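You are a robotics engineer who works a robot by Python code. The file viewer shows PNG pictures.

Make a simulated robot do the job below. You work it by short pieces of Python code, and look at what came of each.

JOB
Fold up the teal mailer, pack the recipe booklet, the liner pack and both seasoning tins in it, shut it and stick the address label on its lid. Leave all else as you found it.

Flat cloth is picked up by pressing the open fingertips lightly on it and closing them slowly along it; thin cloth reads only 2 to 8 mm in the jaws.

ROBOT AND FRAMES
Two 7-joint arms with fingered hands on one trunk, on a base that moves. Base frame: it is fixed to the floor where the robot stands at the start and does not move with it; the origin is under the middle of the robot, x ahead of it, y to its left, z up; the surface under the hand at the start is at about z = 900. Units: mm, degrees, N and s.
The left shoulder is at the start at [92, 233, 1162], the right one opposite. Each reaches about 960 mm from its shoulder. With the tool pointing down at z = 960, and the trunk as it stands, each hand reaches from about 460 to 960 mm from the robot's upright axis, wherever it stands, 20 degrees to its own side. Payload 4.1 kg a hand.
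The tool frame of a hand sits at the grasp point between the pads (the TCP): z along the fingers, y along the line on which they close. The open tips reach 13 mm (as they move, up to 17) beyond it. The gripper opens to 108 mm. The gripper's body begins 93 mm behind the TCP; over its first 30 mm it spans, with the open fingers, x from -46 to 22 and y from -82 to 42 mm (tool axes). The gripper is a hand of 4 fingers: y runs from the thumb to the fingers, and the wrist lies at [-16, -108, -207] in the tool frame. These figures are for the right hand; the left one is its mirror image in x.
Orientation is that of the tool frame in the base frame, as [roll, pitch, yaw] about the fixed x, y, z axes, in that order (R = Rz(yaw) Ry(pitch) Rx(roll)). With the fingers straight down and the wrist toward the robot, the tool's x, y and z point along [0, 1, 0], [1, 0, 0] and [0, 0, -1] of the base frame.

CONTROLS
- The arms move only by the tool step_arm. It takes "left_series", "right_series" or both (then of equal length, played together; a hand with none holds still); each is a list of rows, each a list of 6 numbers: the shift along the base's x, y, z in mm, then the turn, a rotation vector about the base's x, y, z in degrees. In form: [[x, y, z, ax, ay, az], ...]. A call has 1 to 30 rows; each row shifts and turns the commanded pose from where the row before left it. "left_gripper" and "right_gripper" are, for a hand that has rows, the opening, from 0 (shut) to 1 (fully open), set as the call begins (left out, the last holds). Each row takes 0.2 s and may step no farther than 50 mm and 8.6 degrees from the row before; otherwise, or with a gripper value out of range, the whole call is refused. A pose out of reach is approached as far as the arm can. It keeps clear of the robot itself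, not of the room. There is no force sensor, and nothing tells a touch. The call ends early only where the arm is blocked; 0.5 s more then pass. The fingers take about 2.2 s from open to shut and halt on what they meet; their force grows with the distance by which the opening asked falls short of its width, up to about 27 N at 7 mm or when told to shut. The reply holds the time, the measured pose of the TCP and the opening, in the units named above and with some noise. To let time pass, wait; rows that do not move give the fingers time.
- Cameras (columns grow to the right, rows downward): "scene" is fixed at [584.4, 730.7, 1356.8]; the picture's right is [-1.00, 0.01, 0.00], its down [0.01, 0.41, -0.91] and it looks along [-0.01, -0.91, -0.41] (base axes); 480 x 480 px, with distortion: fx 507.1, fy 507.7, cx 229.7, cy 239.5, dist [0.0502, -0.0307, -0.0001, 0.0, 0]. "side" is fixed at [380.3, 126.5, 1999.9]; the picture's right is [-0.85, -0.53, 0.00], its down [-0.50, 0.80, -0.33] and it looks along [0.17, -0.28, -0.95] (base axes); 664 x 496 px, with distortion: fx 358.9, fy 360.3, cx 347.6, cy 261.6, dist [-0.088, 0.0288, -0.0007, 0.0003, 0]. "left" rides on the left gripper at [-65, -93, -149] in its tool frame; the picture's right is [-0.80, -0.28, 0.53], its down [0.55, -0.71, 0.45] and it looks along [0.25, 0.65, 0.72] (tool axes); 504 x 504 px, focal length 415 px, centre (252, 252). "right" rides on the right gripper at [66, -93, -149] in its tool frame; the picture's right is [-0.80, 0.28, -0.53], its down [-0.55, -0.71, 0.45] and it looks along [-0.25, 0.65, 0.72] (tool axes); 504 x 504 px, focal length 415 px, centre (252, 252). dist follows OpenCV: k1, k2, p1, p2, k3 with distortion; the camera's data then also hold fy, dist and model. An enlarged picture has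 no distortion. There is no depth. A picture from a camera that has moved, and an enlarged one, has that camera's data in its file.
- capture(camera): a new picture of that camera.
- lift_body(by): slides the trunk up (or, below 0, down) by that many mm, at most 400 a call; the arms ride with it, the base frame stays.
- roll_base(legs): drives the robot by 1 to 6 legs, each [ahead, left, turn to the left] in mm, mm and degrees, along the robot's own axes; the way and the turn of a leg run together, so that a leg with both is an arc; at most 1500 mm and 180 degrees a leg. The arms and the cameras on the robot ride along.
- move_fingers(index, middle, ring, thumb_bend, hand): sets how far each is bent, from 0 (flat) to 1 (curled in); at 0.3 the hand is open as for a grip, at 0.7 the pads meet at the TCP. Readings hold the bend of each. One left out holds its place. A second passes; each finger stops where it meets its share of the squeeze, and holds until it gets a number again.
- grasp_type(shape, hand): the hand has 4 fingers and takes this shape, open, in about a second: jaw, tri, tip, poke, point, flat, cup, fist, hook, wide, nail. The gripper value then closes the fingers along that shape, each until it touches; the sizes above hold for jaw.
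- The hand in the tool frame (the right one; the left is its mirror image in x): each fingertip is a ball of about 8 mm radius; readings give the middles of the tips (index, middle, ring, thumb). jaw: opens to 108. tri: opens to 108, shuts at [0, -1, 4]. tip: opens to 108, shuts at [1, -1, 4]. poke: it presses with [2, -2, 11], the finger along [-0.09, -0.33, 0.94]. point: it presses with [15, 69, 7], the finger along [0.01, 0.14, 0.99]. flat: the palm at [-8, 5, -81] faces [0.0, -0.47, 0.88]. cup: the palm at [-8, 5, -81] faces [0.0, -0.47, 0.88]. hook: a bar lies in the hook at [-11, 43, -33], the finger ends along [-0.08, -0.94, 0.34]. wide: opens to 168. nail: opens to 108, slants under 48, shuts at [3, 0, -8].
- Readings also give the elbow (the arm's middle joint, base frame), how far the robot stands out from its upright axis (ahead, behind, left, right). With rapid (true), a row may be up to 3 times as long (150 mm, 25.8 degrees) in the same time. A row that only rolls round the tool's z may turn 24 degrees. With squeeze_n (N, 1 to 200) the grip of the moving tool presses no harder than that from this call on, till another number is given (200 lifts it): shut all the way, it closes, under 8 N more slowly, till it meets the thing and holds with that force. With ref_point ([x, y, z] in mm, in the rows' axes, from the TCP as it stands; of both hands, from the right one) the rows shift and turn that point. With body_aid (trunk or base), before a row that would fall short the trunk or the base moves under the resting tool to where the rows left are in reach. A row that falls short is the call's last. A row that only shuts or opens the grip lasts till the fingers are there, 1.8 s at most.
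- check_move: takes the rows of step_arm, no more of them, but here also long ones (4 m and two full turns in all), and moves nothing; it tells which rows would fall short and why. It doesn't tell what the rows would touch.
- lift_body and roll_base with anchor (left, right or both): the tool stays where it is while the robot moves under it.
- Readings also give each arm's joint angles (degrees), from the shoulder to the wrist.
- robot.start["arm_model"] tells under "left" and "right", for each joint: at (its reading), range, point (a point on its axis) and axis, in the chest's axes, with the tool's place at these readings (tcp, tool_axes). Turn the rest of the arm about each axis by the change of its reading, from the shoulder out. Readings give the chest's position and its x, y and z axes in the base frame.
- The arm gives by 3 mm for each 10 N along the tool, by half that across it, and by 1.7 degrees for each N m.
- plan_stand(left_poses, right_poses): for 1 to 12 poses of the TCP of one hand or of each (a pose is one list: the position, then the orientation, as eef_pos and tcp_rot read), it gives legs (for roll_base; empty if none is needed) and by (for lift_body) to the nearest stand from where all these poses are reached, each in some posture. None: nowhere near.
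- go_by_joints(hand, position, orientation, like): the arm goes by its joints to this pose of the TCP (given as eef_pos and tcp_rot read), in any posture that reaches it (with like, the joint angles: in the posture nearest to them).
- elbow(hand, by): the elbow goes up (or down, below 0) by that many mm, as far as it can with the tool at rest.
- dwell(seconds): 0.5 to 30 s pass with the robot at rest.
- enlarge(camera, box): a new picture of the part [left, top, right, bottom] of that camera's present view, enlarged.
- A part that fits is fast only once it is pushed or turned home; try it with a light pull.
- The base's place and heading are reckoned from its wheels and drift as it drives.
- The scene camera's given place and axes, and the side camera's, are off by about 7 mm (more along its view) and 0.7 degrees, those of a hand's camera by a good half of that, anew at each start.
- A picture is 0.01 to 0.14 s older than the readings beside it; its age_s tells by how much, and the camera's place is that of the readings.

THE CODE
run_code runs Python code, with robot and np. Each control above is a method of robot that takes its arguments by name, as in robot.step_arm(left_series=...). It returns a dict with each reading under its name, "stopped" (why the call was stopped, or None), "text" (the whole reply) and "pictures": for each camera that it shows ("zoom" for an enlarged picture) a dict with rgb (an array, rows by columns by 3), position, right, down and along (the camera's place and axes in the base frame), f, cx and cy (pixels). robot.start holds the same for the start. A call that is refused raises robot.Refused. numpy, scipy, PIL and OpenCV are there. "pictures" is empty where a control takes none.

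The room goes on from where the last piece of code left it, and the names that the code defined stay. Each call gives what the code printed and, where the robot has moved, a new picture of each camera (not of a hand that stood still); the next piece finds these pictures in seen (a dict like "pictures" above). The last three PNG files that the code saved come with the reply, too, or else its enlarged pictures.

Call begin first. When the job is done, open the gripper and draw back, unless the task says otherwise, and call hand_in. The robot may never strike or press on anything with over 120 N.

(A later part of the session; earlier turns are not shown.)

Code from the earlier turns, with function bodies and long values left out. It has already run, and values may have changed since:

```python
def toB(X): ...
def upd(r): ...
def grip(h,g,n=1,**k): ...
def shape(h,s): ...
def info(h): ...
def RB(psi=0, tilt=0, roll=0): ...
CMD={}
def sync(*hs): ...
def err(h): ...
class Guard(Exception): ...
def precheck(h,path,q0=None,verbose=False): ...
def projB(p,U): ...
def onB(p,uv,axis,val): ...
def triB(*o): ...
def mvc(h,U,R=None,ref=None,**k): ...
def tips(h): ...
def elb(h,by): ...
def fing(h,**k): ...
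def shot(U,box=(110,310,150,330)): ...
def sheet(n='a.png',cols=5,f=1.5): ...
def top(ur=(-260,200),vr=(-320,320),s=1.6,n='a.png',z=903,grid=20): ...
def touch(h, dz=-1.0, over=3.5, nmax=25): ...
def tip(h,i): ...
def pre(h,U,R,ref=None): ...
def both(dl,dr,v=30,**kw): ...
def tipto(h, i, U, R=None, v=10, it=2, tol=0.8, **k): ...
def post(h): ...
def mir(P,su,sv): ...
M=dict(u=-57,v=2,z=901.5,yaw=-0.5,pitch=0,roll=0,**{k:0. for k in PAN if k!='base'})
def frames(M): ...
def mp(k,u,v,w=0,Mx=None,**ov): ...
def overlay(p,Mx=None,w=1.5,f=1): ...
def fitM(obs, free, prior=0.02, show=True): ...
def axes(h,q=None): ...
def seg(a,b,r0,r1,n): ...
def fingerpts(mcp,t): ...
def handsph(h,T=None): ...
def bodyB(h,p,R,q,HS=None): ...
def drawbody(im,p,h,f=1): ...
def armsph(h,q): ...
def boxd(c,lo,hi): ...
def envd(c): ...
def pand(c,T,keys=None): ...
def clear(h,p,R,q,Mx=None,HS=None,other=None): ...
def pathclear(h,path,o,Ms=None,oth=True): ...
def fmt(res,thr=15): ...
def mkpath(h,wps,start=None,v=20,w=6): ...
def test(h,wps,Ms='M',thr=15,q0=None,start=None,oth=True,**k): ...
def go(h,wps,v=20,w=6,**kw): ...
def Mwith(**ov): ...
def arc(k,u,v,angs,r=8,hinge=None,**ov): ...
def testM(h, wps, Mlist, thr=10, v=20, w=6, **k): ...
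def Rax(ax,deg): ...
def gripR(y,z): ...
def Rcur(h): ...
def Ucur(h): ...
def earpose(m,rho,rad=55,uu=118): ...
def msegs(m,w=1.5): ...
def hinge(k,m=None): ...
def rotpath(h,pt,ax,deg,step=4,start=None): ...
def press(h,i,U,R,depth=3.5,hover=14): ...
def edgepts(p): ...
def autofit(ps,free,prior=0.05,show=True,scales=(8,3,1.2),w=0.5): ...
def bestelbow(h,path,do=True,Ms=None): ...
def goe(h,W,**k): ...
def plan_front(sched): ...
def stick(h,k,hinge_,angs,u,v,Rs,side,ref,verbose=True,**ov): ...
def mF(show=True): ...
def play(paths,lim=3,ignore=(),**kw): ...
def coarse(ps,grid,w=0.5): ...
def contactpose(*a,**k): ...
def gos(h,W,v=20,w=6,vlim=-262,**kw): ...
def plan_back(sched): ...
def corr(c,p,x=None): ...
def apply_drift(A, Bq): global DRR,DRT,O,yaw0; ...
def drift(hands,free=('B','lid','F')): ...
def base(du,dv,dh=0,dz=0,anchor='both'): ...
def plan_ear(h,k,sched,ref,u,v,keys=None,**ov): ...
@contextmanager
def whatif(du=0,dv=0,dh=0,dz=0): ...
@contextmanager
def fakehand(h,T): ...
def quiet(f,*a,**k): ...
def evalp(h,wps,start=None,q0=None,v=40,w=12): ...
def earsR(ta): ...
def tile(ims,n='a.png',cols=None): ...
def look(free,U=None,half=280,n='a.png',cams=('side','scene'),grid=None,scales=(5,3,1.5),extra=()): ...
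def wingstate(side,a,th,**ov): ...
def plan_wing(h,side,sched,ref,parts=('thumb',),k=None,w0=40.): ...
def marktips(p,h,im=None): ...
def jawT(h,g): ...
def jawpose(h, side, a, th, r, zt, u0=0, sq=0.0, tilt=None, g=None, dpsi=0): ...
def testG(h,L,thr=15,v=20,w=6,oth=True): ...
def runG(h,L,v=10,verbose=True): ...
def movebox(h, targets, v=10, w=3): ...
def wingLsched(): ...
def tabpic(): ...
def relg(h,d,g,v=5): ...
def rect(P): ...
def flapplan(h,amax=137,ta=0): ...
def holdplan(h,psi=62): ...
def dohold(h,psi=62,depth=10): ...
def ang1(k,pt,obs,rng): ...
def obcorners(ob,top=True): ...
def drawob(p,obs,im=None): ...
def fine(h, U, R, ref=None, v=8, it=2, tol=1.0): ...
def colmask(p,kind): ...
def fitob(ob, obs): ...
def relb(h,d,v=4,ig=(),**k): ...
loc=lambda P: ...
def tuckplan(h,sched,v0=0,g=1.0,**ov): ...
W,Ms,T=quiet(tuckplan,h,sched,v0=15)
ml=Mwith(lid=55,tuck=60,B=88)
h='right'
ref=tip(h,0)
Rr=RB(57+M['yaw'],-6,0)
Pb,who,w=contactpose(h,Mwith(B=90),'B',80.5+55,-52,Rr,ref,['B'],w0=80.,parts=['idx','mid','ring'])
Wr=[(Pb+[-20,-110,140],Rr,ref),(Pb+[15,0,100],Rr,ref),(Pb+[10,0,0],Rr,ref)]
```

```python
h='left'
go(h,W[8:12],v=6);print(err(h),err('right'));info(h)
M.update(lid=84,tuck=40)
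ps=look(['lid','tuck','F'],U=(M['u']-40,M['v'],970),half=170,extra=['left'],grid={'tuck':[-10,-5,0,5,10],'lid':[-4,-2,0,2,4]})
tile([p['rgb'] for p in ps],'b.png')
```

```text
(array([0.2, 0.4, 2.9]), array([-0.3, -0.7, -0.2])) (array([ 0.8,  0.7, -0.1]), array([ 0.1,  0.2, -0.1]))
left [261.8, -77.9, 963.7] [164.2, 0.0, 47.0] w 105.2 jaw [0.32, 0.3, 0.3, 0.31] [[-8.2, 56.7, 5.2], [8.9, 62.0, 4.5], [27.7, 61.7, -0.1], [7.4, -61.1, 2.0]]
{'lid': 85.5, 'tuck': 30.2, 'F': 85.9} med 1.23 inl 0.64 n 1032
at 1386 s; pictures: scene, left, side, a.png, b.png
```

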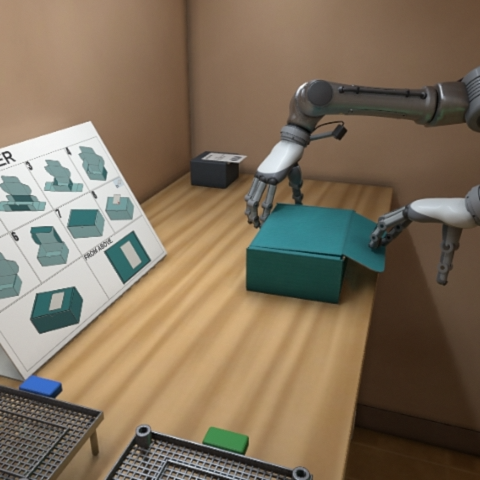

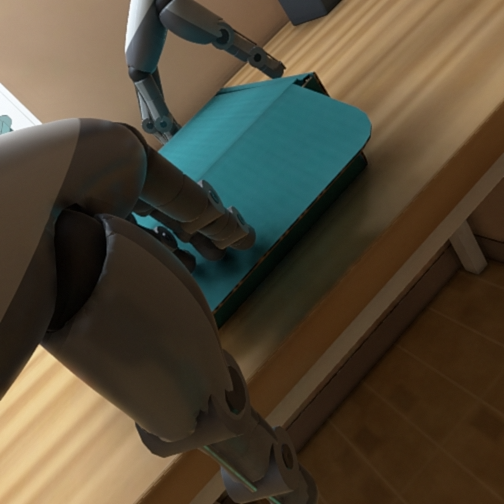

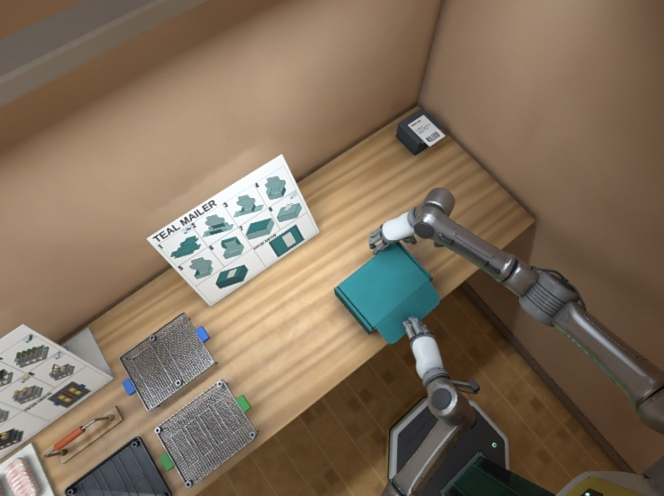

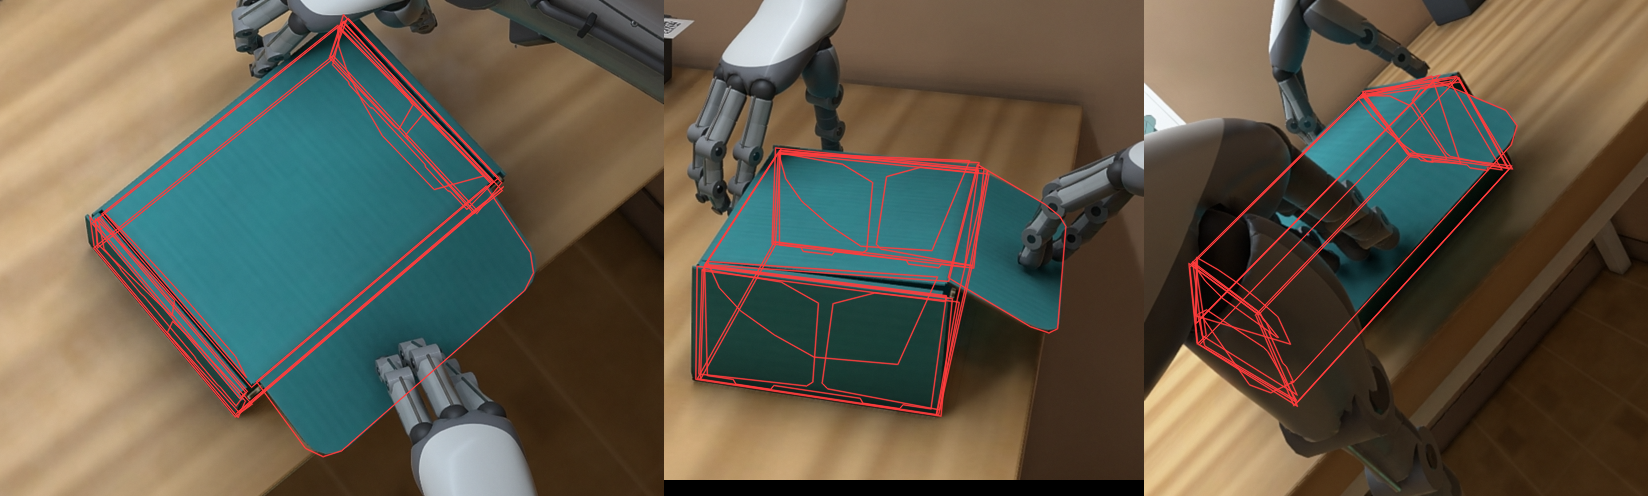

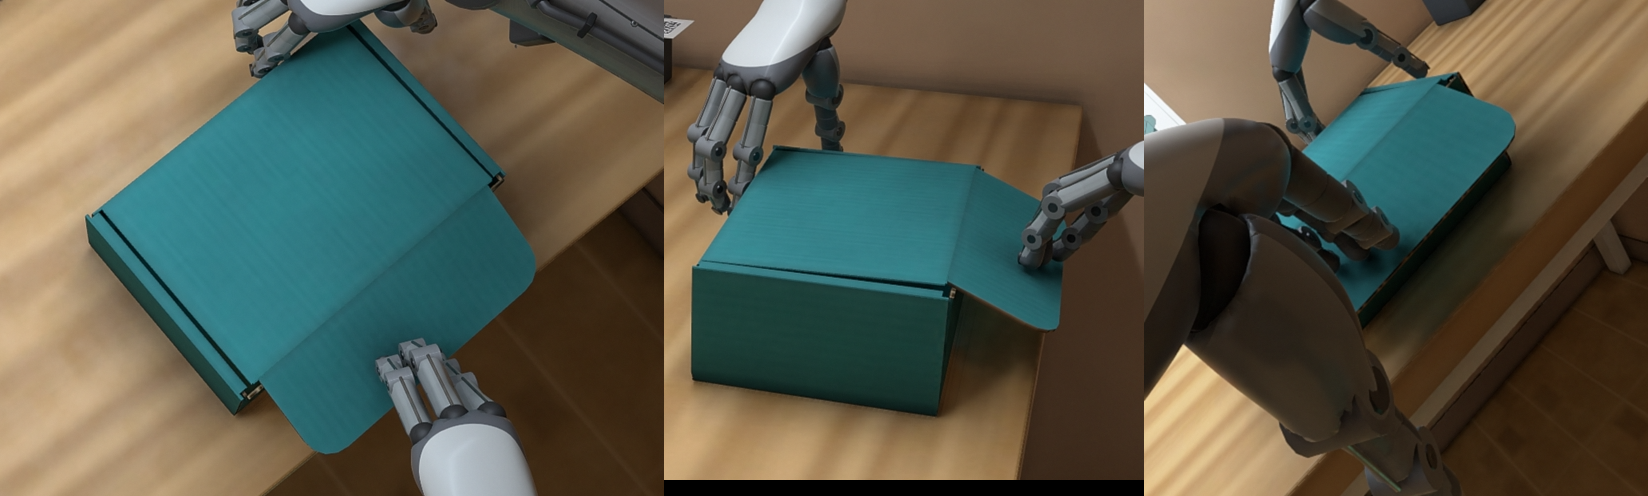

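```python
M.update(u=M['u']+3,B=92,F=89,lid=85.5)
autofit(ps[:2],['u','v','yaw','lid','tuck','B'],scales=(3,1.5,1))
tile([overlay(p) for p in ps],'a.png')
def inpanel(k,P,m=None):
    R,t=frames(M if m is None else m)[k];return (np.atleast_2d(P)-t)@R
print(inpanel('tuck',tips('left'))-[322,0,0]);print(inpanel('base',tips('right')))
```

```text
{'u': -46.0, 'v': 175.2, 'yaw': 1.9, 'lid': 87.5, 'tuck': 22.6, 'B': 90.3} med 0.32 inl 0.84 n 852
[[ 70.3   0.3  -7.5]
 [ 58.6  13.7  -5.4]
 [ 50.9  31.4  -7.2]
 [171.2  63.  -14.1]]
[[  92.8  -52.    55.3]
 [ 109.7  -62.6   53.8]
 [ 124.2  -70.7   57.8]
 [  40.4 -162.5   69.6]]
at 1386 s; pictures: a.png
```

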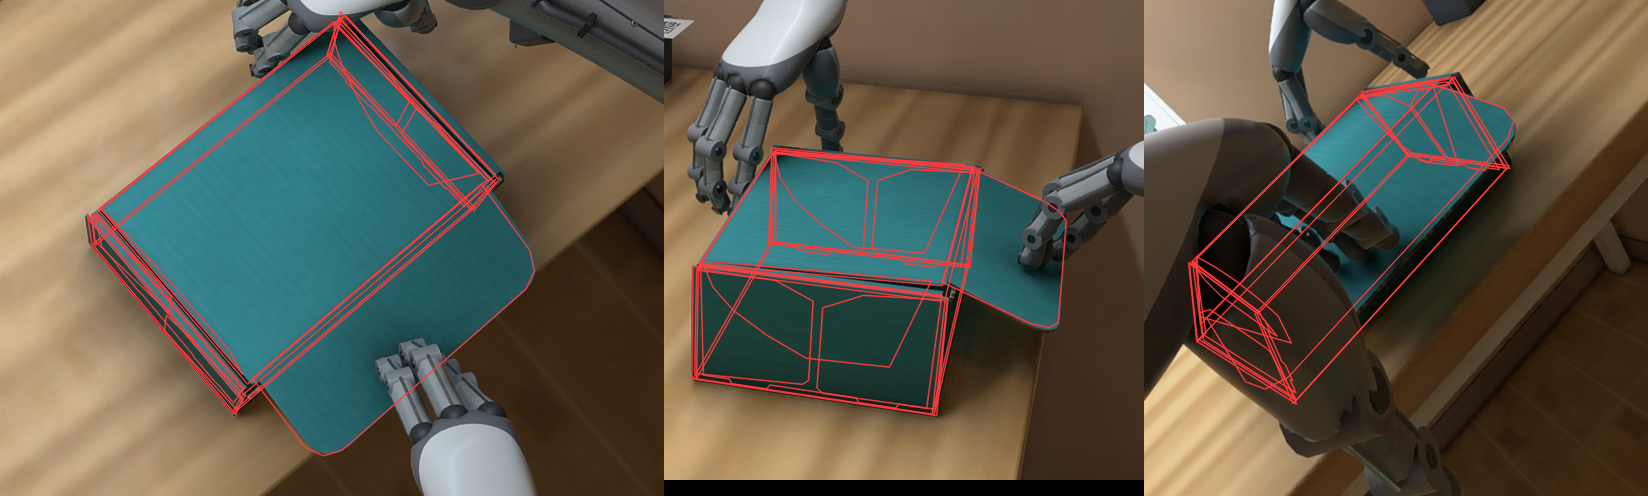

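```python
h='left';M.update(B=90.5,tuck=26)
sched=[(87,42,58,-21,17),(86.5,54,58,-17,21),(86,66,58,-13,25),(85,74,57,-10,27)]
W,Ms,T=tuckplan(h,sched,v0=13)
testM(h,W,Ms,thr=12)
go(h,W,v=5);print(err(h),err('right'));info(h)
M.update(lid=86,tuck=62)
ps=look(['lid','tuck','u','yaw'],U=(M['u']-40,M['v'],970),half=170,extra=['left'],grid={'tuck':[-10,-5,0,5,10],'lid':[-4,-2,0,2,4]},scales=(3,1.5))
tile([p['rgb'] for p in ps],'b.png');print(inpanel('tuck',tips('left'))-[322,0,0])
```

```text
87 42 [-174.6  183.9  962.6] [-128.2   13.   962.6] ring-tuck -9
86.5 54 [-167.7  184.1  954.6] [-121.4   13.   954.6] ring-tuck -9
86 66 [-158.8  184.4  947.9] [-112.4   13.   947.9] ring-tuck -9
85 74 [-152.   184.6  947.6] [-105.6   13.   947.6] mid-tuck -9
left marg 28 err 0.0 vmin 219 elbclr 262 q [ 20.4   5.  -68.8  84.4 -42.2 -62.6  80.1] elb [-551.5  520.9 1051.4]
   n 4 mid-tuck:-0@3 ring-tuck:0@0 idx-tuck:5@0
(array([-2.3,  0.2,  1.9]), array([ 0.2, -1. , -0.2])) (array([ 1.3, -0.2, -1.1]), array([ 0.1,  0.2, -0.3]))
left [282.1, -103.6, 924.9] [152.0, -0.3, 61.9] w 104.4 jaw [0.32, 0.32, 0.31, 0.31] [[-8.2, 56.7, 5.2], [9.9, 58.6, 3.4], [26.6, 60.8, 1.7], [7.4, -61.1, 2.0]]
{'lid': 85.8, 'tuck': 57.4, 'u': -40.1, 'yaw': 0.0} med 0.64 inl 0.73 n 999
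[[ 65.2  -8.   -6.6]
 [ 61.    9.8  -5.4]
 [ 56.8  26.1  -4.1]
 [167.8  22.9 -58. ]]
at 1389 s; pictures: scene, left, side, a.png, b.png
```

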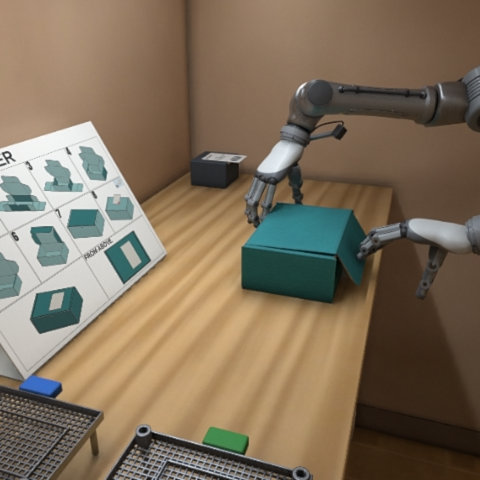

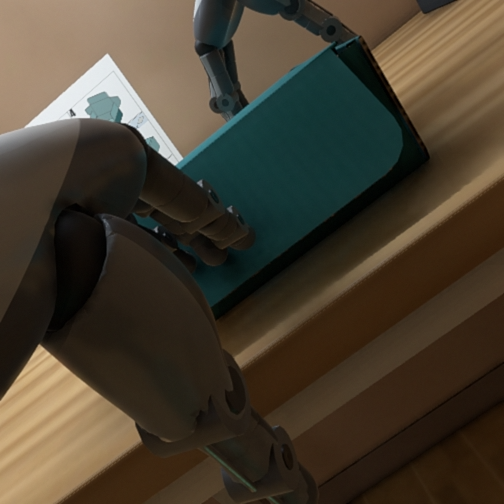

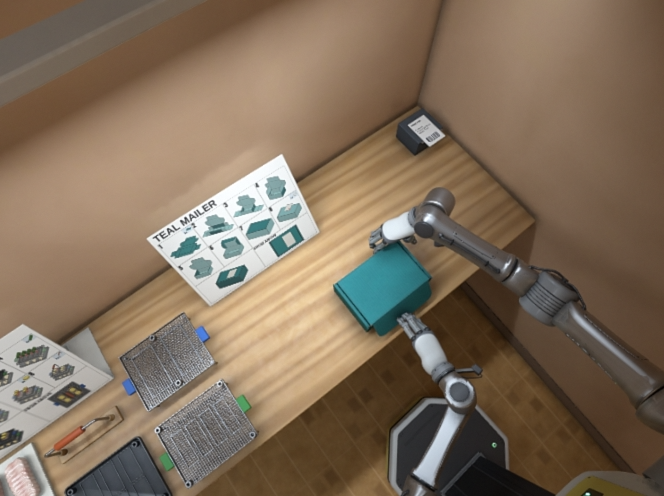

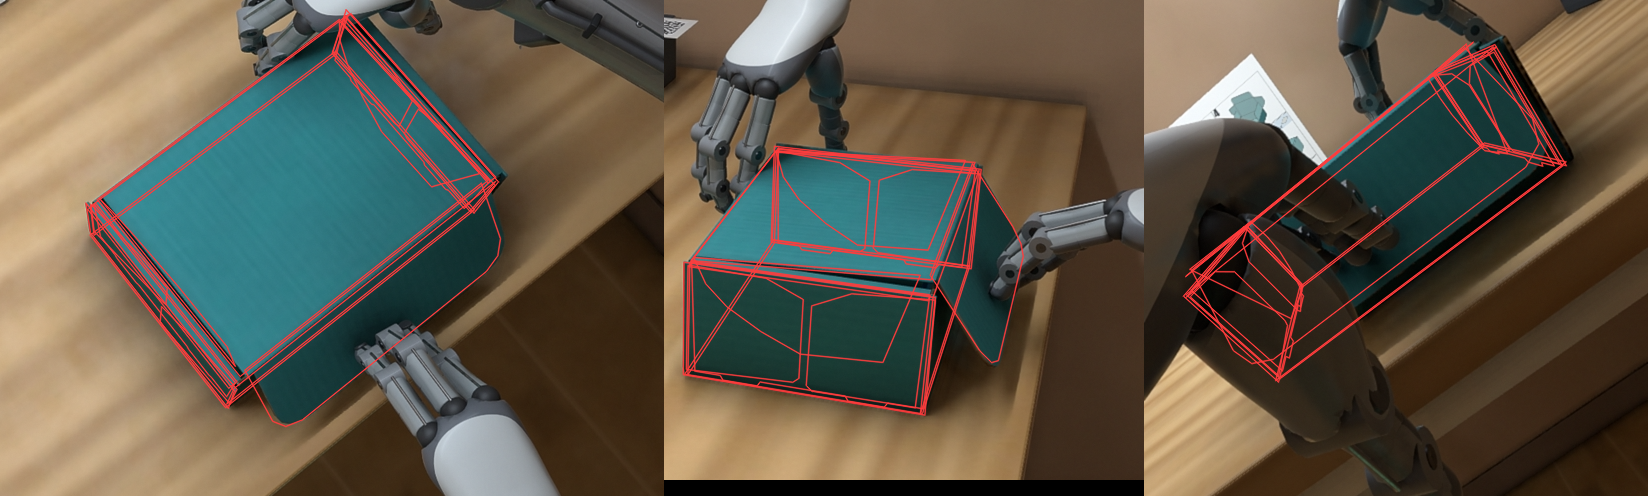

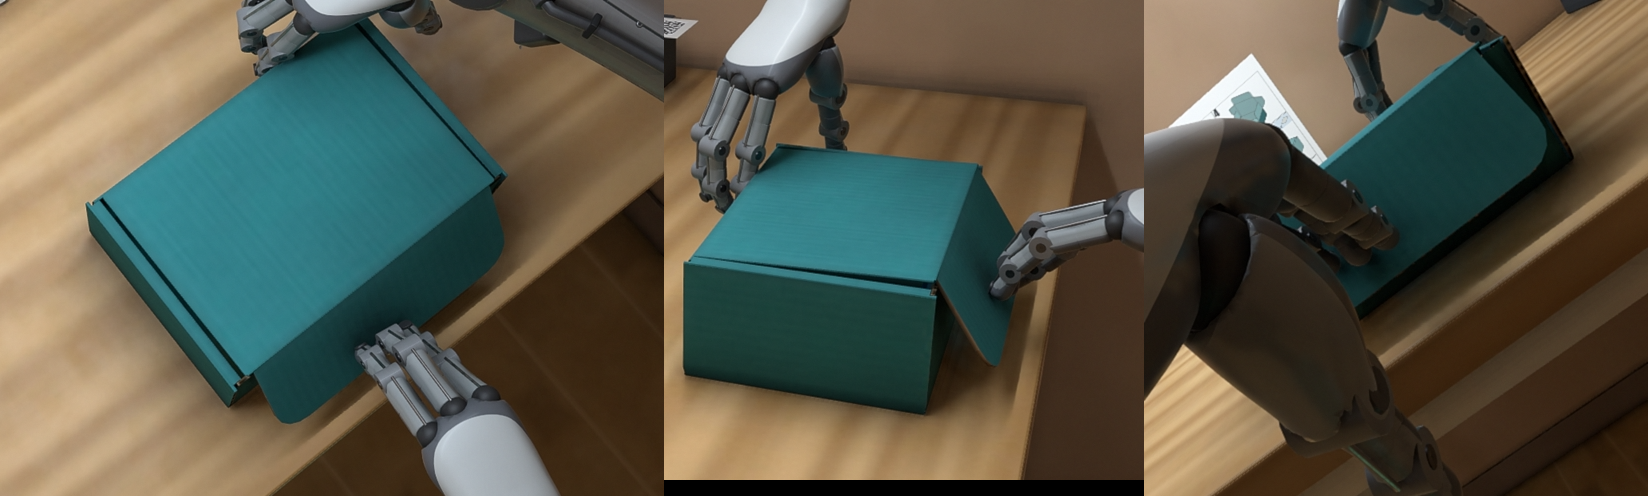

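```python
M.update(v=M['v']-3,F=90)
autofit(ps[:2],['u','v','yaw','lid','tuck'],scales=(3,1.5,1))
tile([overlay(p) for p in ps],'a.png')
h='left';ref=jawT(h,1.)[1];c=inpanel('tuck',toB(CMD[h][0]+CMD[h][1]@ref))[0];print(c-[322,0,0],inpanel('tuck',tips(h))-[322,0,0],inpanel('base',tips('right')))
def tk(a,t,r,w,ps_,ta,v0=None):
    m=Mwith(lid=a,tuck=t);return (mp('tuck',322+r,c[1] if v0 is None else v0,w,Mx=m),RB(ps_,ta),ref),m
for a,t in[(80,68),(72,80),(64,92),(57,102),(55,106)]:
    m=Mwith(lid=a,tuck=t);print(a,t,'crease',inpanel('base',mp('tuck',322,0,Mx=m)),'tip',inpanel('base',mp('tuck',399.7,0,Mx=m)),'rim in tuck frame',inpanel('tuck',mp('base',-88,0,83),m)-[322,0,0])
```

```text
{'u': -39.9, 'v': 173.6, 'yaw': 0.0, 'lid': 86.5, 'tuck': 56.7} med 0.26 inl 0.85 n 818
[57.7 11.  -0.5] [[ 63.9  -6.5  -7.6]
 [ 59.8  11.3  -6.4]
 [ 55.6  27.6  -5.1]
 [166.6  24.5 -58.8]] [[  91.6  -48.2   54.1]
 [ 106.2  -58.4   52.8]
 [ 121.   -66.1   56.8]
 [  40.  -160.3   68.6]]
80 68 crease [[-75.6   0.  110. ]] tip [[-116.2    0.    43.7]] rim in tuck frame [[29.5 -0.   3.5]]
72 80 crease [[-70.4   0.  131.4]] tip [[-106.3   -0.    62.4]] rim in tuck frame [[51.  -0.   6.8]]
64 92 crease [[-62.4  -0.  151.8]] tip [[-93.4  -0.   80.5]] rim in tuck frame [[73.3  0.   3.9]]
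57 102 crease [[-53.1  -0.  168.6]] tip [[-80.3   0.   95.8]] rim in tuck frame [[92.4 -0.  -2.7]]
55 106 crease [[-50.    0.  173.2]] tip [[-74.7   0.   99.5]] rim in tuck frame [[97.6 -0.  -7.4]]
at 1389 s; pictures: a.png
```

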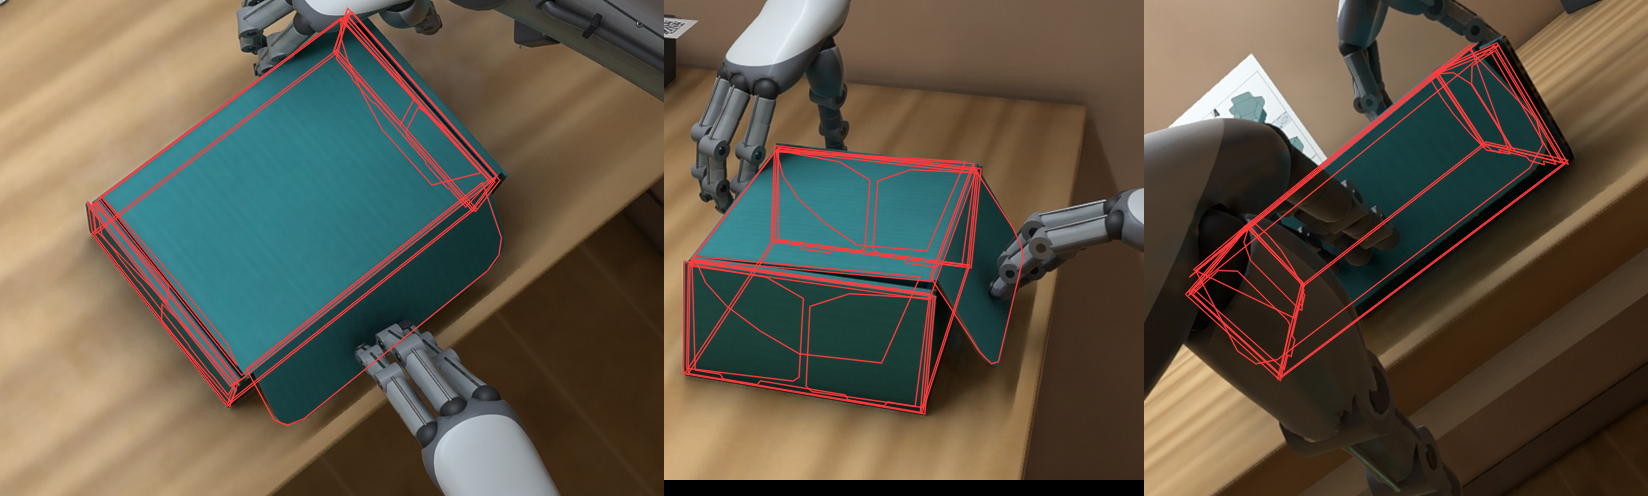

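```python
S=[tk(83,62,57.5,-1,-8,27),tk(79,69,57,-1,-8,28),tk(72,80,57,-1,-8,29),tk(64,92,56.5,-1,-8,30),tk(59,99,56,-1.5,-8,31)]
W=[s[0] for s in S];testM(h,W,[s[1] for s in S],thr=12)
go(h,W,v=5);print(err(h),err('right'));info(h)
M.update(lid=59,tuck=99,F=87)
ps=look(['lid','tuck','u','yaw','v'],U=(M['u']-30,M['v'],990),half=170,extra=['left'],grid={'tuck':[-10,-5,0,5,10],'lid':[-4,-2,0,2,4,6]},scales=(3,1.5))
tile([p['rgb'] for p in ps],'b.png');print(inpanel('tuck',tips('left'))-[322,0,0],inpanel('base',mp('tuck',399.7,0)))
```

```text
left marg 28 err 0.1 vmin 218 elbclr 256 q [ 24.9   5.4 -66.3  88.5 -40.  -64.9  76.5] elb [-521.3  520.6 1065.1]
   n 6 ring-tuck:-8@4 mid-tuck:-6@0 idx-tuck:-4@0 ring-F:5@3 mid-F:7@3 idx-F:8@4
(array([-0.1,  1.1,  0.3]), array([0.1, 0.2, 0. ])) (array([ 1.3, -0.1, -0.3]), array([ 0.1,  0. , -0.2]))
left [318.3, -116.0, 985.7] [149.2, -0.1, 62.2] w 104.4 jaw [0.31, 0.32, 0.3, 0.31] [[-8.2, 57.8, 4.7], [9.9, 58.6, 3.4], [27.6, 62.5, -0.1], [7.4, -61.1, 2.0]]
{'lid': 65.0, 'tuck': 87.6, 'u': -37.8, 'yaw': -4.1, 'v': 173.1} med 1.04 inl 0.59 n 1013
[[ 45.1 -11.1  -1.3]
 [ 43.1   7.   -0.9]
 [ 37.4  24.5  -0.8]
 [143.6  11.6 -66. ]] [[-98.7   0.   80.1]]
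at 1393 s; pictures: scene, left, side, a.png, b.png
```

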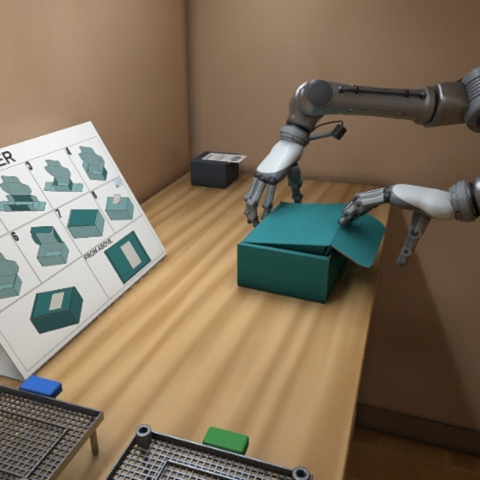

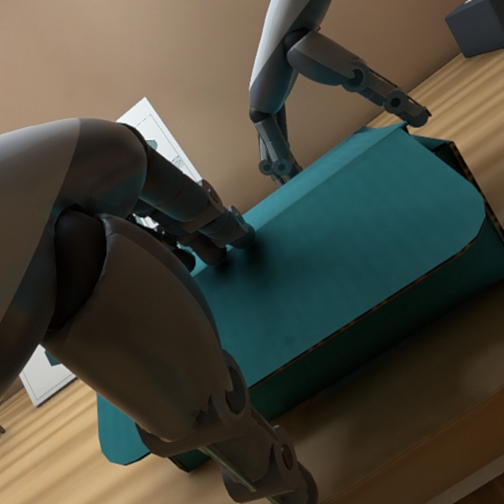

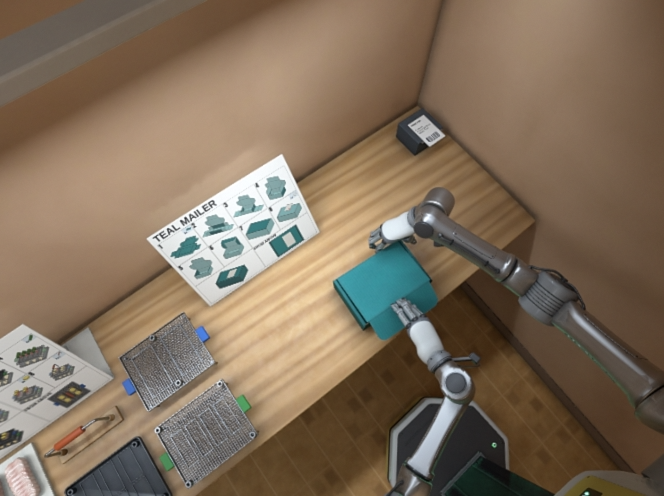

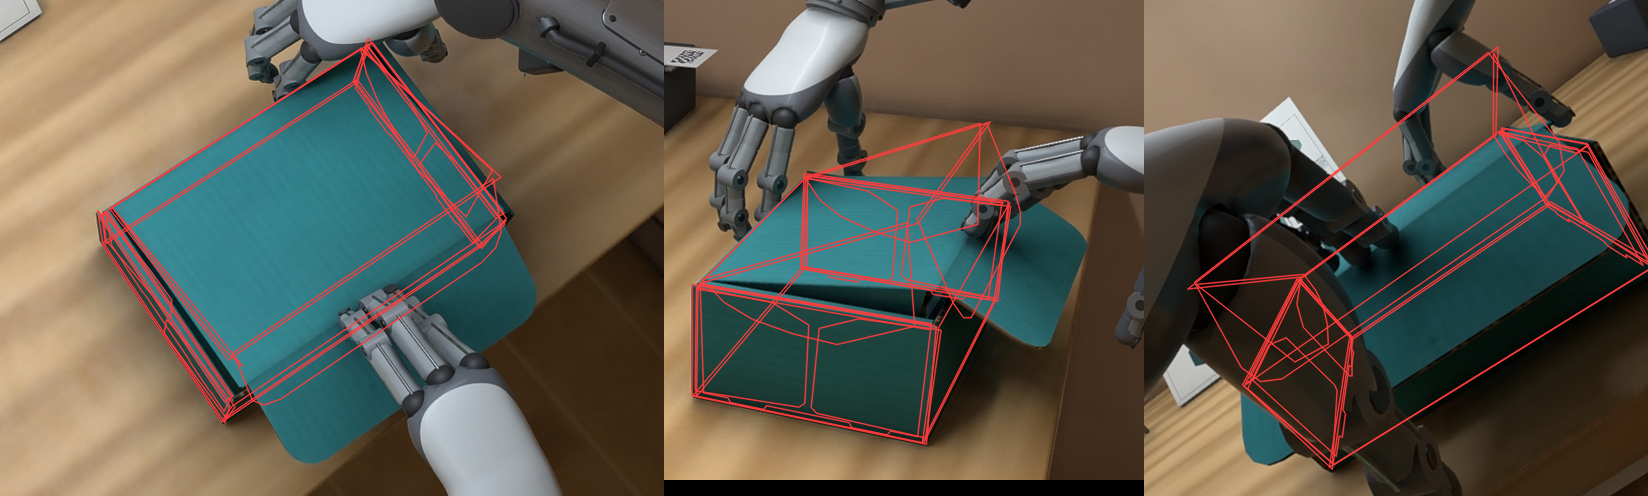

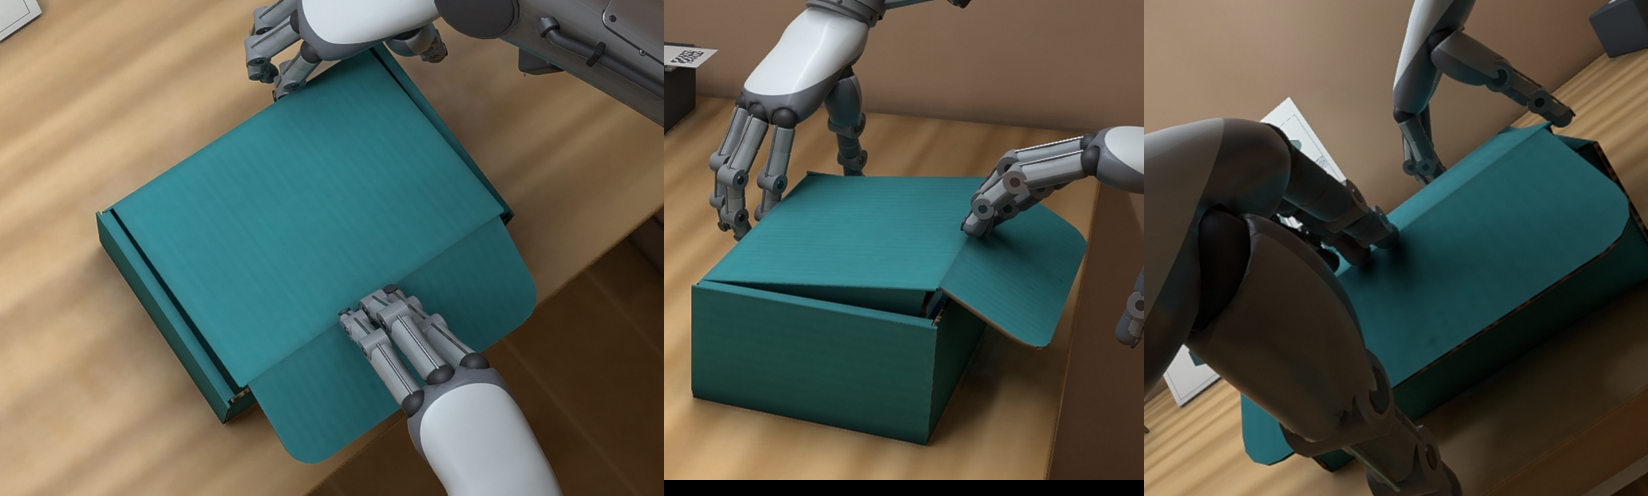

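```python
M.update(lid=80,tuck=38)
autofit(ps[:2],['u','v','yaw','lid','tuck'],scales=(5,3,1.5,1));print(inpanel('tuck',tips('left'))-[322,0,0])
relb(h,[-12,0,40],v=8);relb(h,[-5,0,70],v=10)
ps=look(['lid','tuck','u','yaw','v'],U=(M['u']-30,M['v'],990),half=170,extra=['left'],grid={'tuck':[-12,-8,-4,0,4],'lid':[-30,-27,-24,-21,-18,-15,-12,-9,-6,-3,0]},scales=(3,1.5))
tile([p['rgb'] for p in ps],'b.png')
```

```text
{'u': -37.9, 'v': 173.2, 'yaw': -4.1, 'lid': 81.6, 'tuck': 32.0} med 0.33 inl 0.82 n 844
[[  6.2 -11.2  -7.4]
 [  4.4   6.8  -8.3]
 [ -0.1  24.4 -11.8]
 [123.4  11.4   4.1]]
{'lid': 72.8, 'tuck': 32.2, 'u': -39.1, 'yaw': -3.8, 'v': 172.5} med 0.90 inl 0.83 n 1026
at 1397 s; pictures: scene, left, side, a.png, b.png
```

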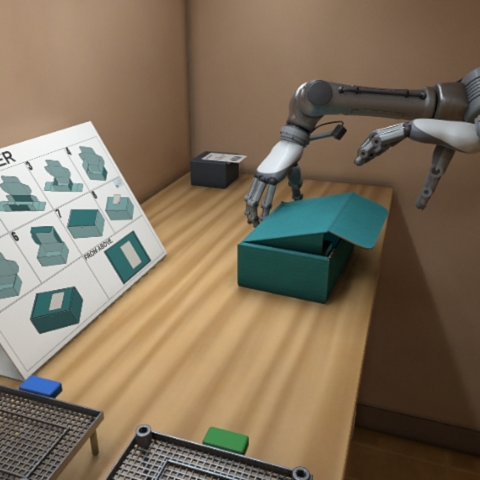

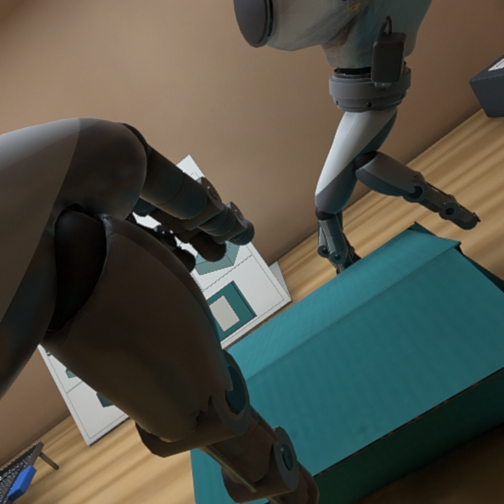

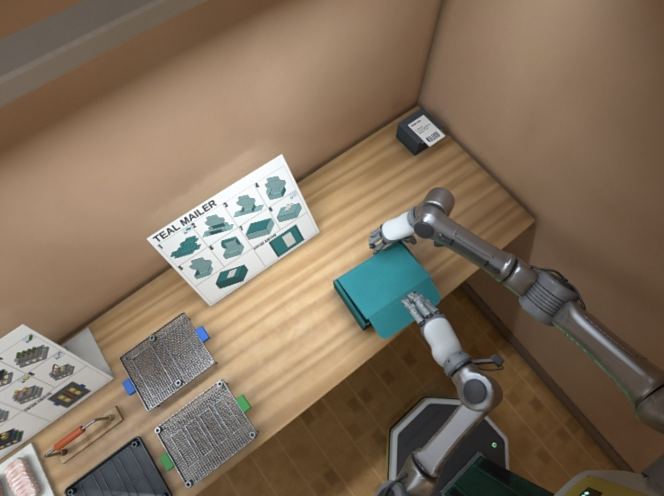

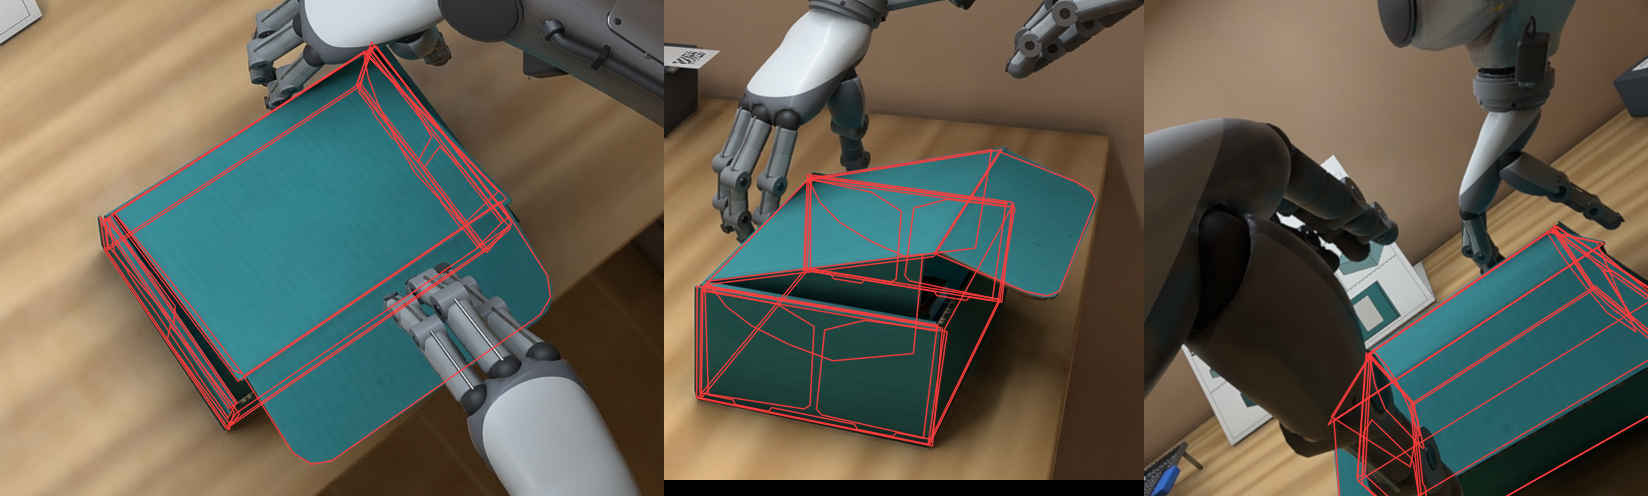

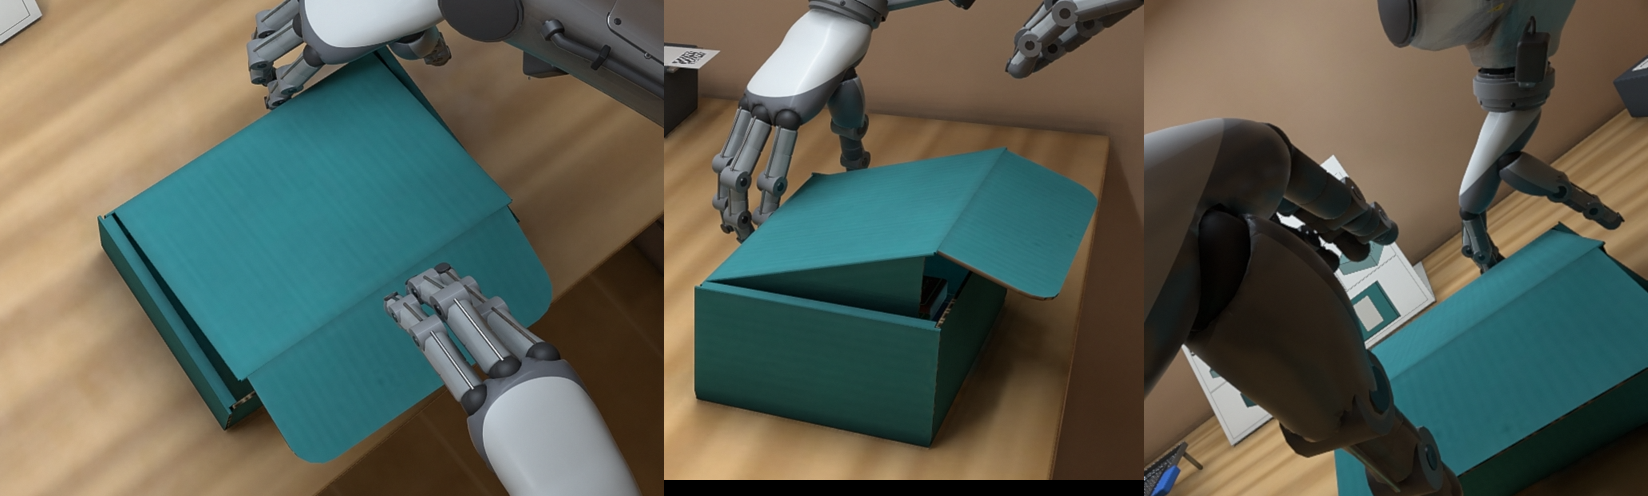

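```python
h='left';M['F']=86
autofit(ps[:2],['u','v','yaw','lid','tuck'],scales=(2,1))
print(inpanel('base',tips('right')))
vb=inpanel('base',tips('right'))[0,1]
ps0=M['yaw']-2
S=[tk(73,32,54,-30,ps0,15,vb),tk(73,32,54,-10,ps0,15,vb),tk(80,34,54,-9,ps0,15,vb),tk(86,37,54,-8,ps0,16,vb),tk(86.5,48,53,-5,ps0,19,vb),tk(86,60,52,-2,ps0,22,vb),tk(86,70,51,-1,ps0,25,vb)]
W=[s[0] for s in S];testM(h,W,[Mwith()]+[s[1] for s in S[1:]],thr=12)
go(h,W[:1],v=15);go(h,W[1:],v=6);print(err(h),err('right'));info(h)
M.update(lid=86,tuck=68,F=90)
ps=look(['lid','tuck','u','yaw','v'],U=(M['u']-30,M['v'],970),half=170,extra=['left'],grid={'tuck':[-10,-5,0,5],'u':[0,3,6],'yaw':[-2,0,2,4]},scales=(3,1.5))
tile([p['rgb'] for p in ps],'b.png');print(inpanel('tuck',tips('left'))-[322,0,0],inpanel('base',tips('right')))
```

```text
{'u': -38.9, 'v': 173.2, 'yaw': -4.1, 'lid': 72.7, 'tuck': 31.0} med 0.54 inl 0.84 n 871
[[  91.2  -41.9   55.4]
 [ 107.9  -50.2   54.1]
 [ 123.2  -56.8   58.2]
 [  49.6 -156.9   69.7]]
left marg 18 err 0.0 vmin 165 elbclr 239 q [ 24.7  -2.  -69.8  76.9 -39.2 -66.3  81.4] elb [-528.9  470.6 1062.8]
   n 13 mid-tuck:-8@12 idx-tuck:-7@12 ring-tuck:-6@12 mid-F:6@12 ring-F:6@12 idx-F:8@12
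(array([-5.2,  0.6,  5. ]), array([ 0. , -1.4, -0.2])) (array([3.3, 1.3, 1.9]), array([ 0.1,  0.2, -0.7]))
left [273.5, -151.0, 931.2] [153.6, -0.2, 63.9] w 103.3 jaw [0.31, 0.32, 0.3, 0.31] [[-9.6, 60.9, 3.9], [10.0, 58.5, 3.2], [27.6, 62.5, -0.1], [7.4, -61.1, 2.0]]
{'lid': 86.6, 'tuck': 55.9, 'u': -31.8, 'yaw': -3.7, 'v': 172.1} med 0.68 inl 0.74 n 1022
[[ 52.8 -60.   -5.7]
 [ 54.  -40.3  -6.7]
 [ 48.5 -22.8  -7.3]
 [160.4 -37.9 -61.4]] [[  87.9  -42.    56.9]
 [ 103.9  -49.    55.8]
 [ 119.1  -55.8   59.8]
 [  43.6 -154.6   71.6]]
at 1404 s; pictures: scene, left, side, a.png, b.png
```

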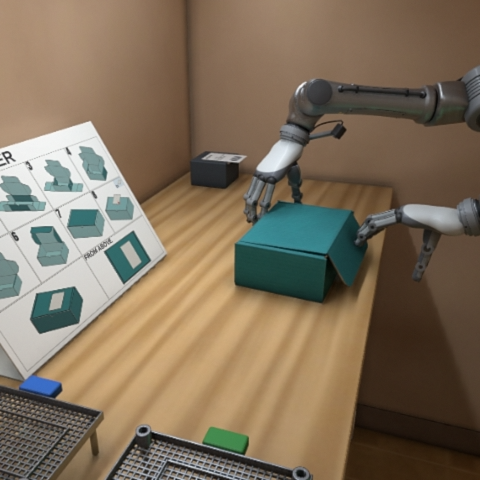

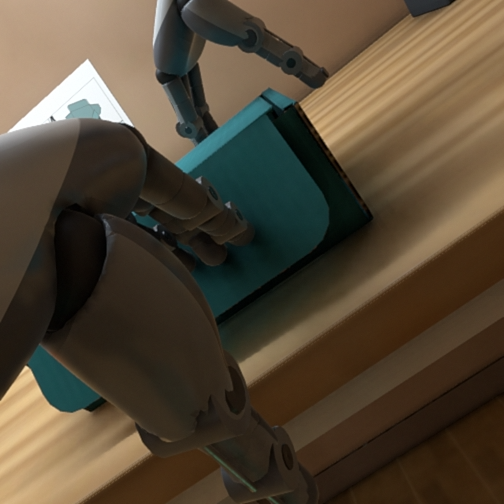

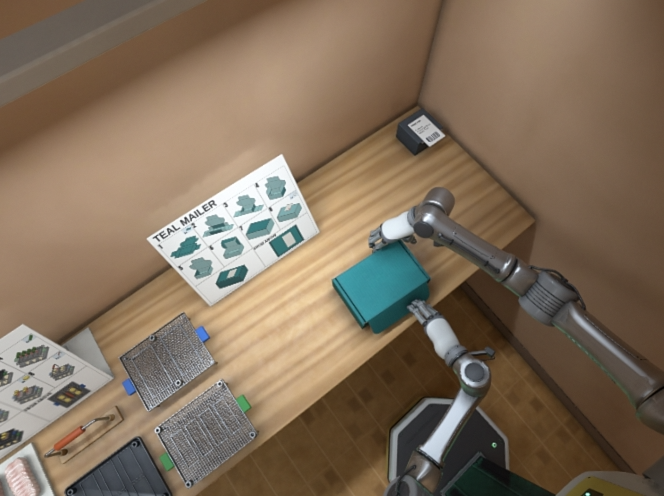

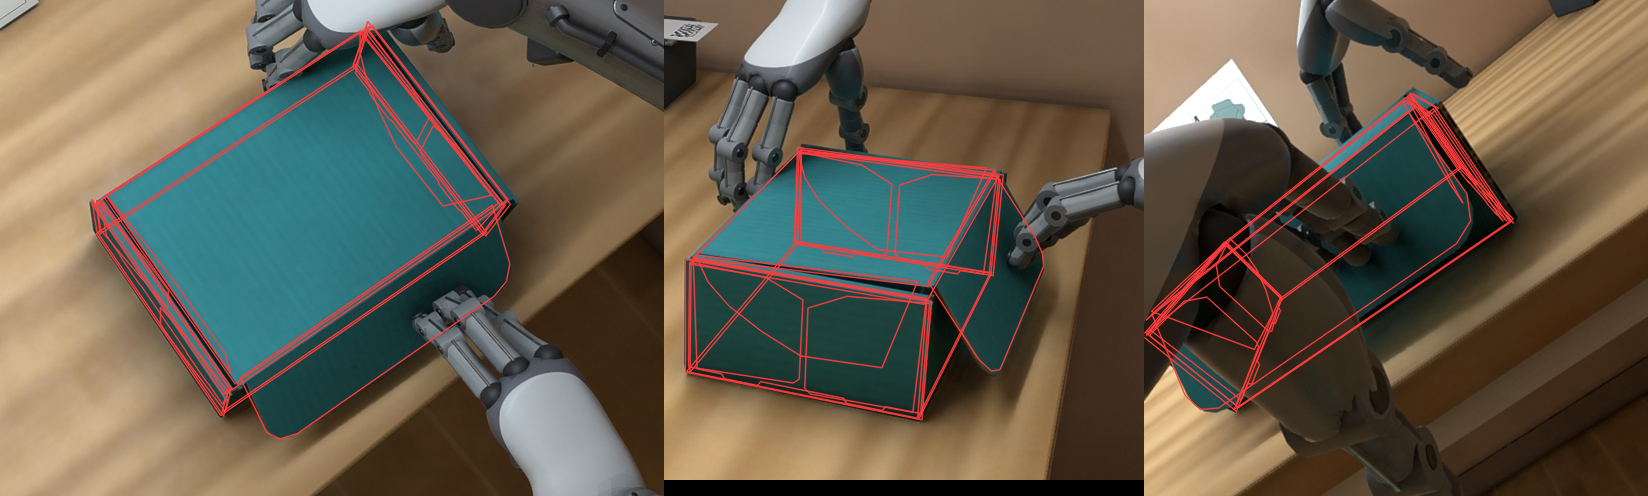

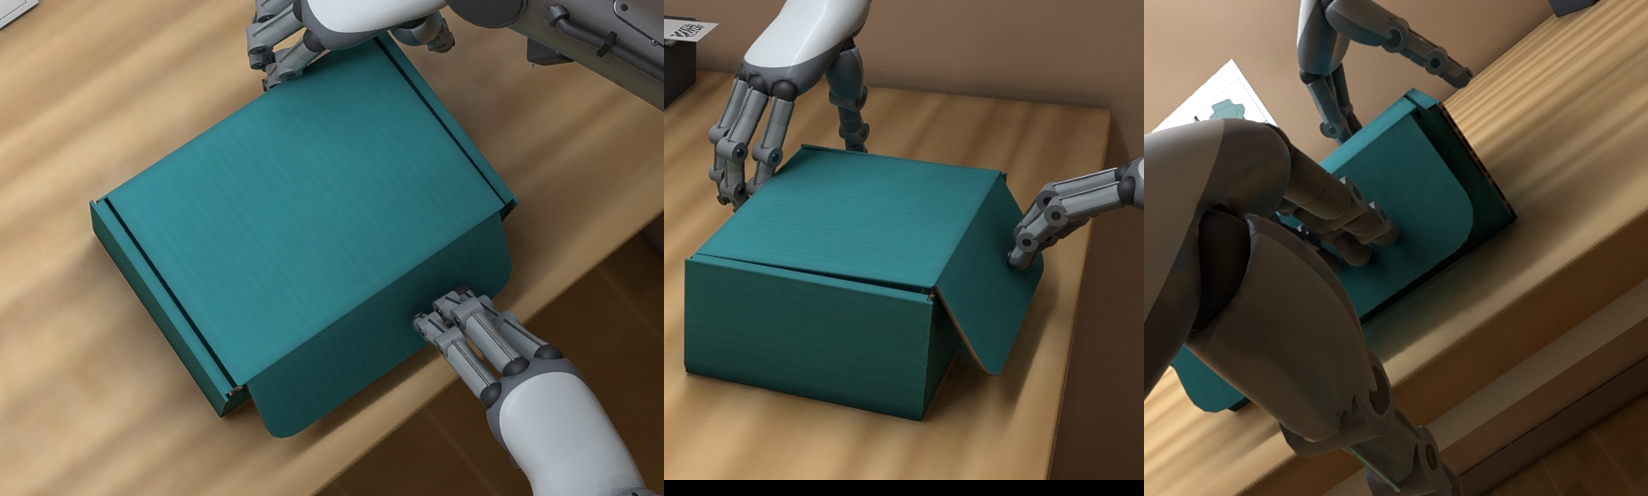

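```python
h='left'
S=[tk(86,45,54,-9,ps0,22,vb),tk(85,33,54,-10,ps0,20,vb),tk(73,30,54,-18,ps0,20,vb),tk(70,28,54,-45,ps0,20,vb)]
go(h,[s[0] for s in S],v=8)
relb(h,[-110,50,10],v=20)
h='right';relb(h,[15,0,0],v=6);relb(h,[10,-30,90],v=15)
test(h,[(Ucur(h)+[-40,-150,30],RB(45,0),None)],thr=30)
gos(h,[(Ucur(h)+[-40,-150,30],RB(45,0),None)],v=20,vlim=-285)
M.update(lid=73,tuck=33,F=86)
ps=look(['lid','tuck','u','yaw','v'],U=(M['u']-30,M['v'],970),half=170,extra=['left'],grid={'tuck':[-5,0,5],'u':[-3,0,3],'lid':[-3,0,3]},scales=(3,1.5))
```

```text
right marg 36 err 0.0 vmin -199 elbclr 230 q [ 41.7  42.1  -9.3  70.   65.9 -78.5 -34.9] elb [-391.5 -166.2 1230.2]
   n 8 
{'lid': 73.2, 'tuck': 34.0, 'u': -38.2, 'yaw': -6.5, 'v': 169.2} med 0.70 inl 0.81 n 1293
at 1415 s; pictures: scene, right, left, side, a.png
```

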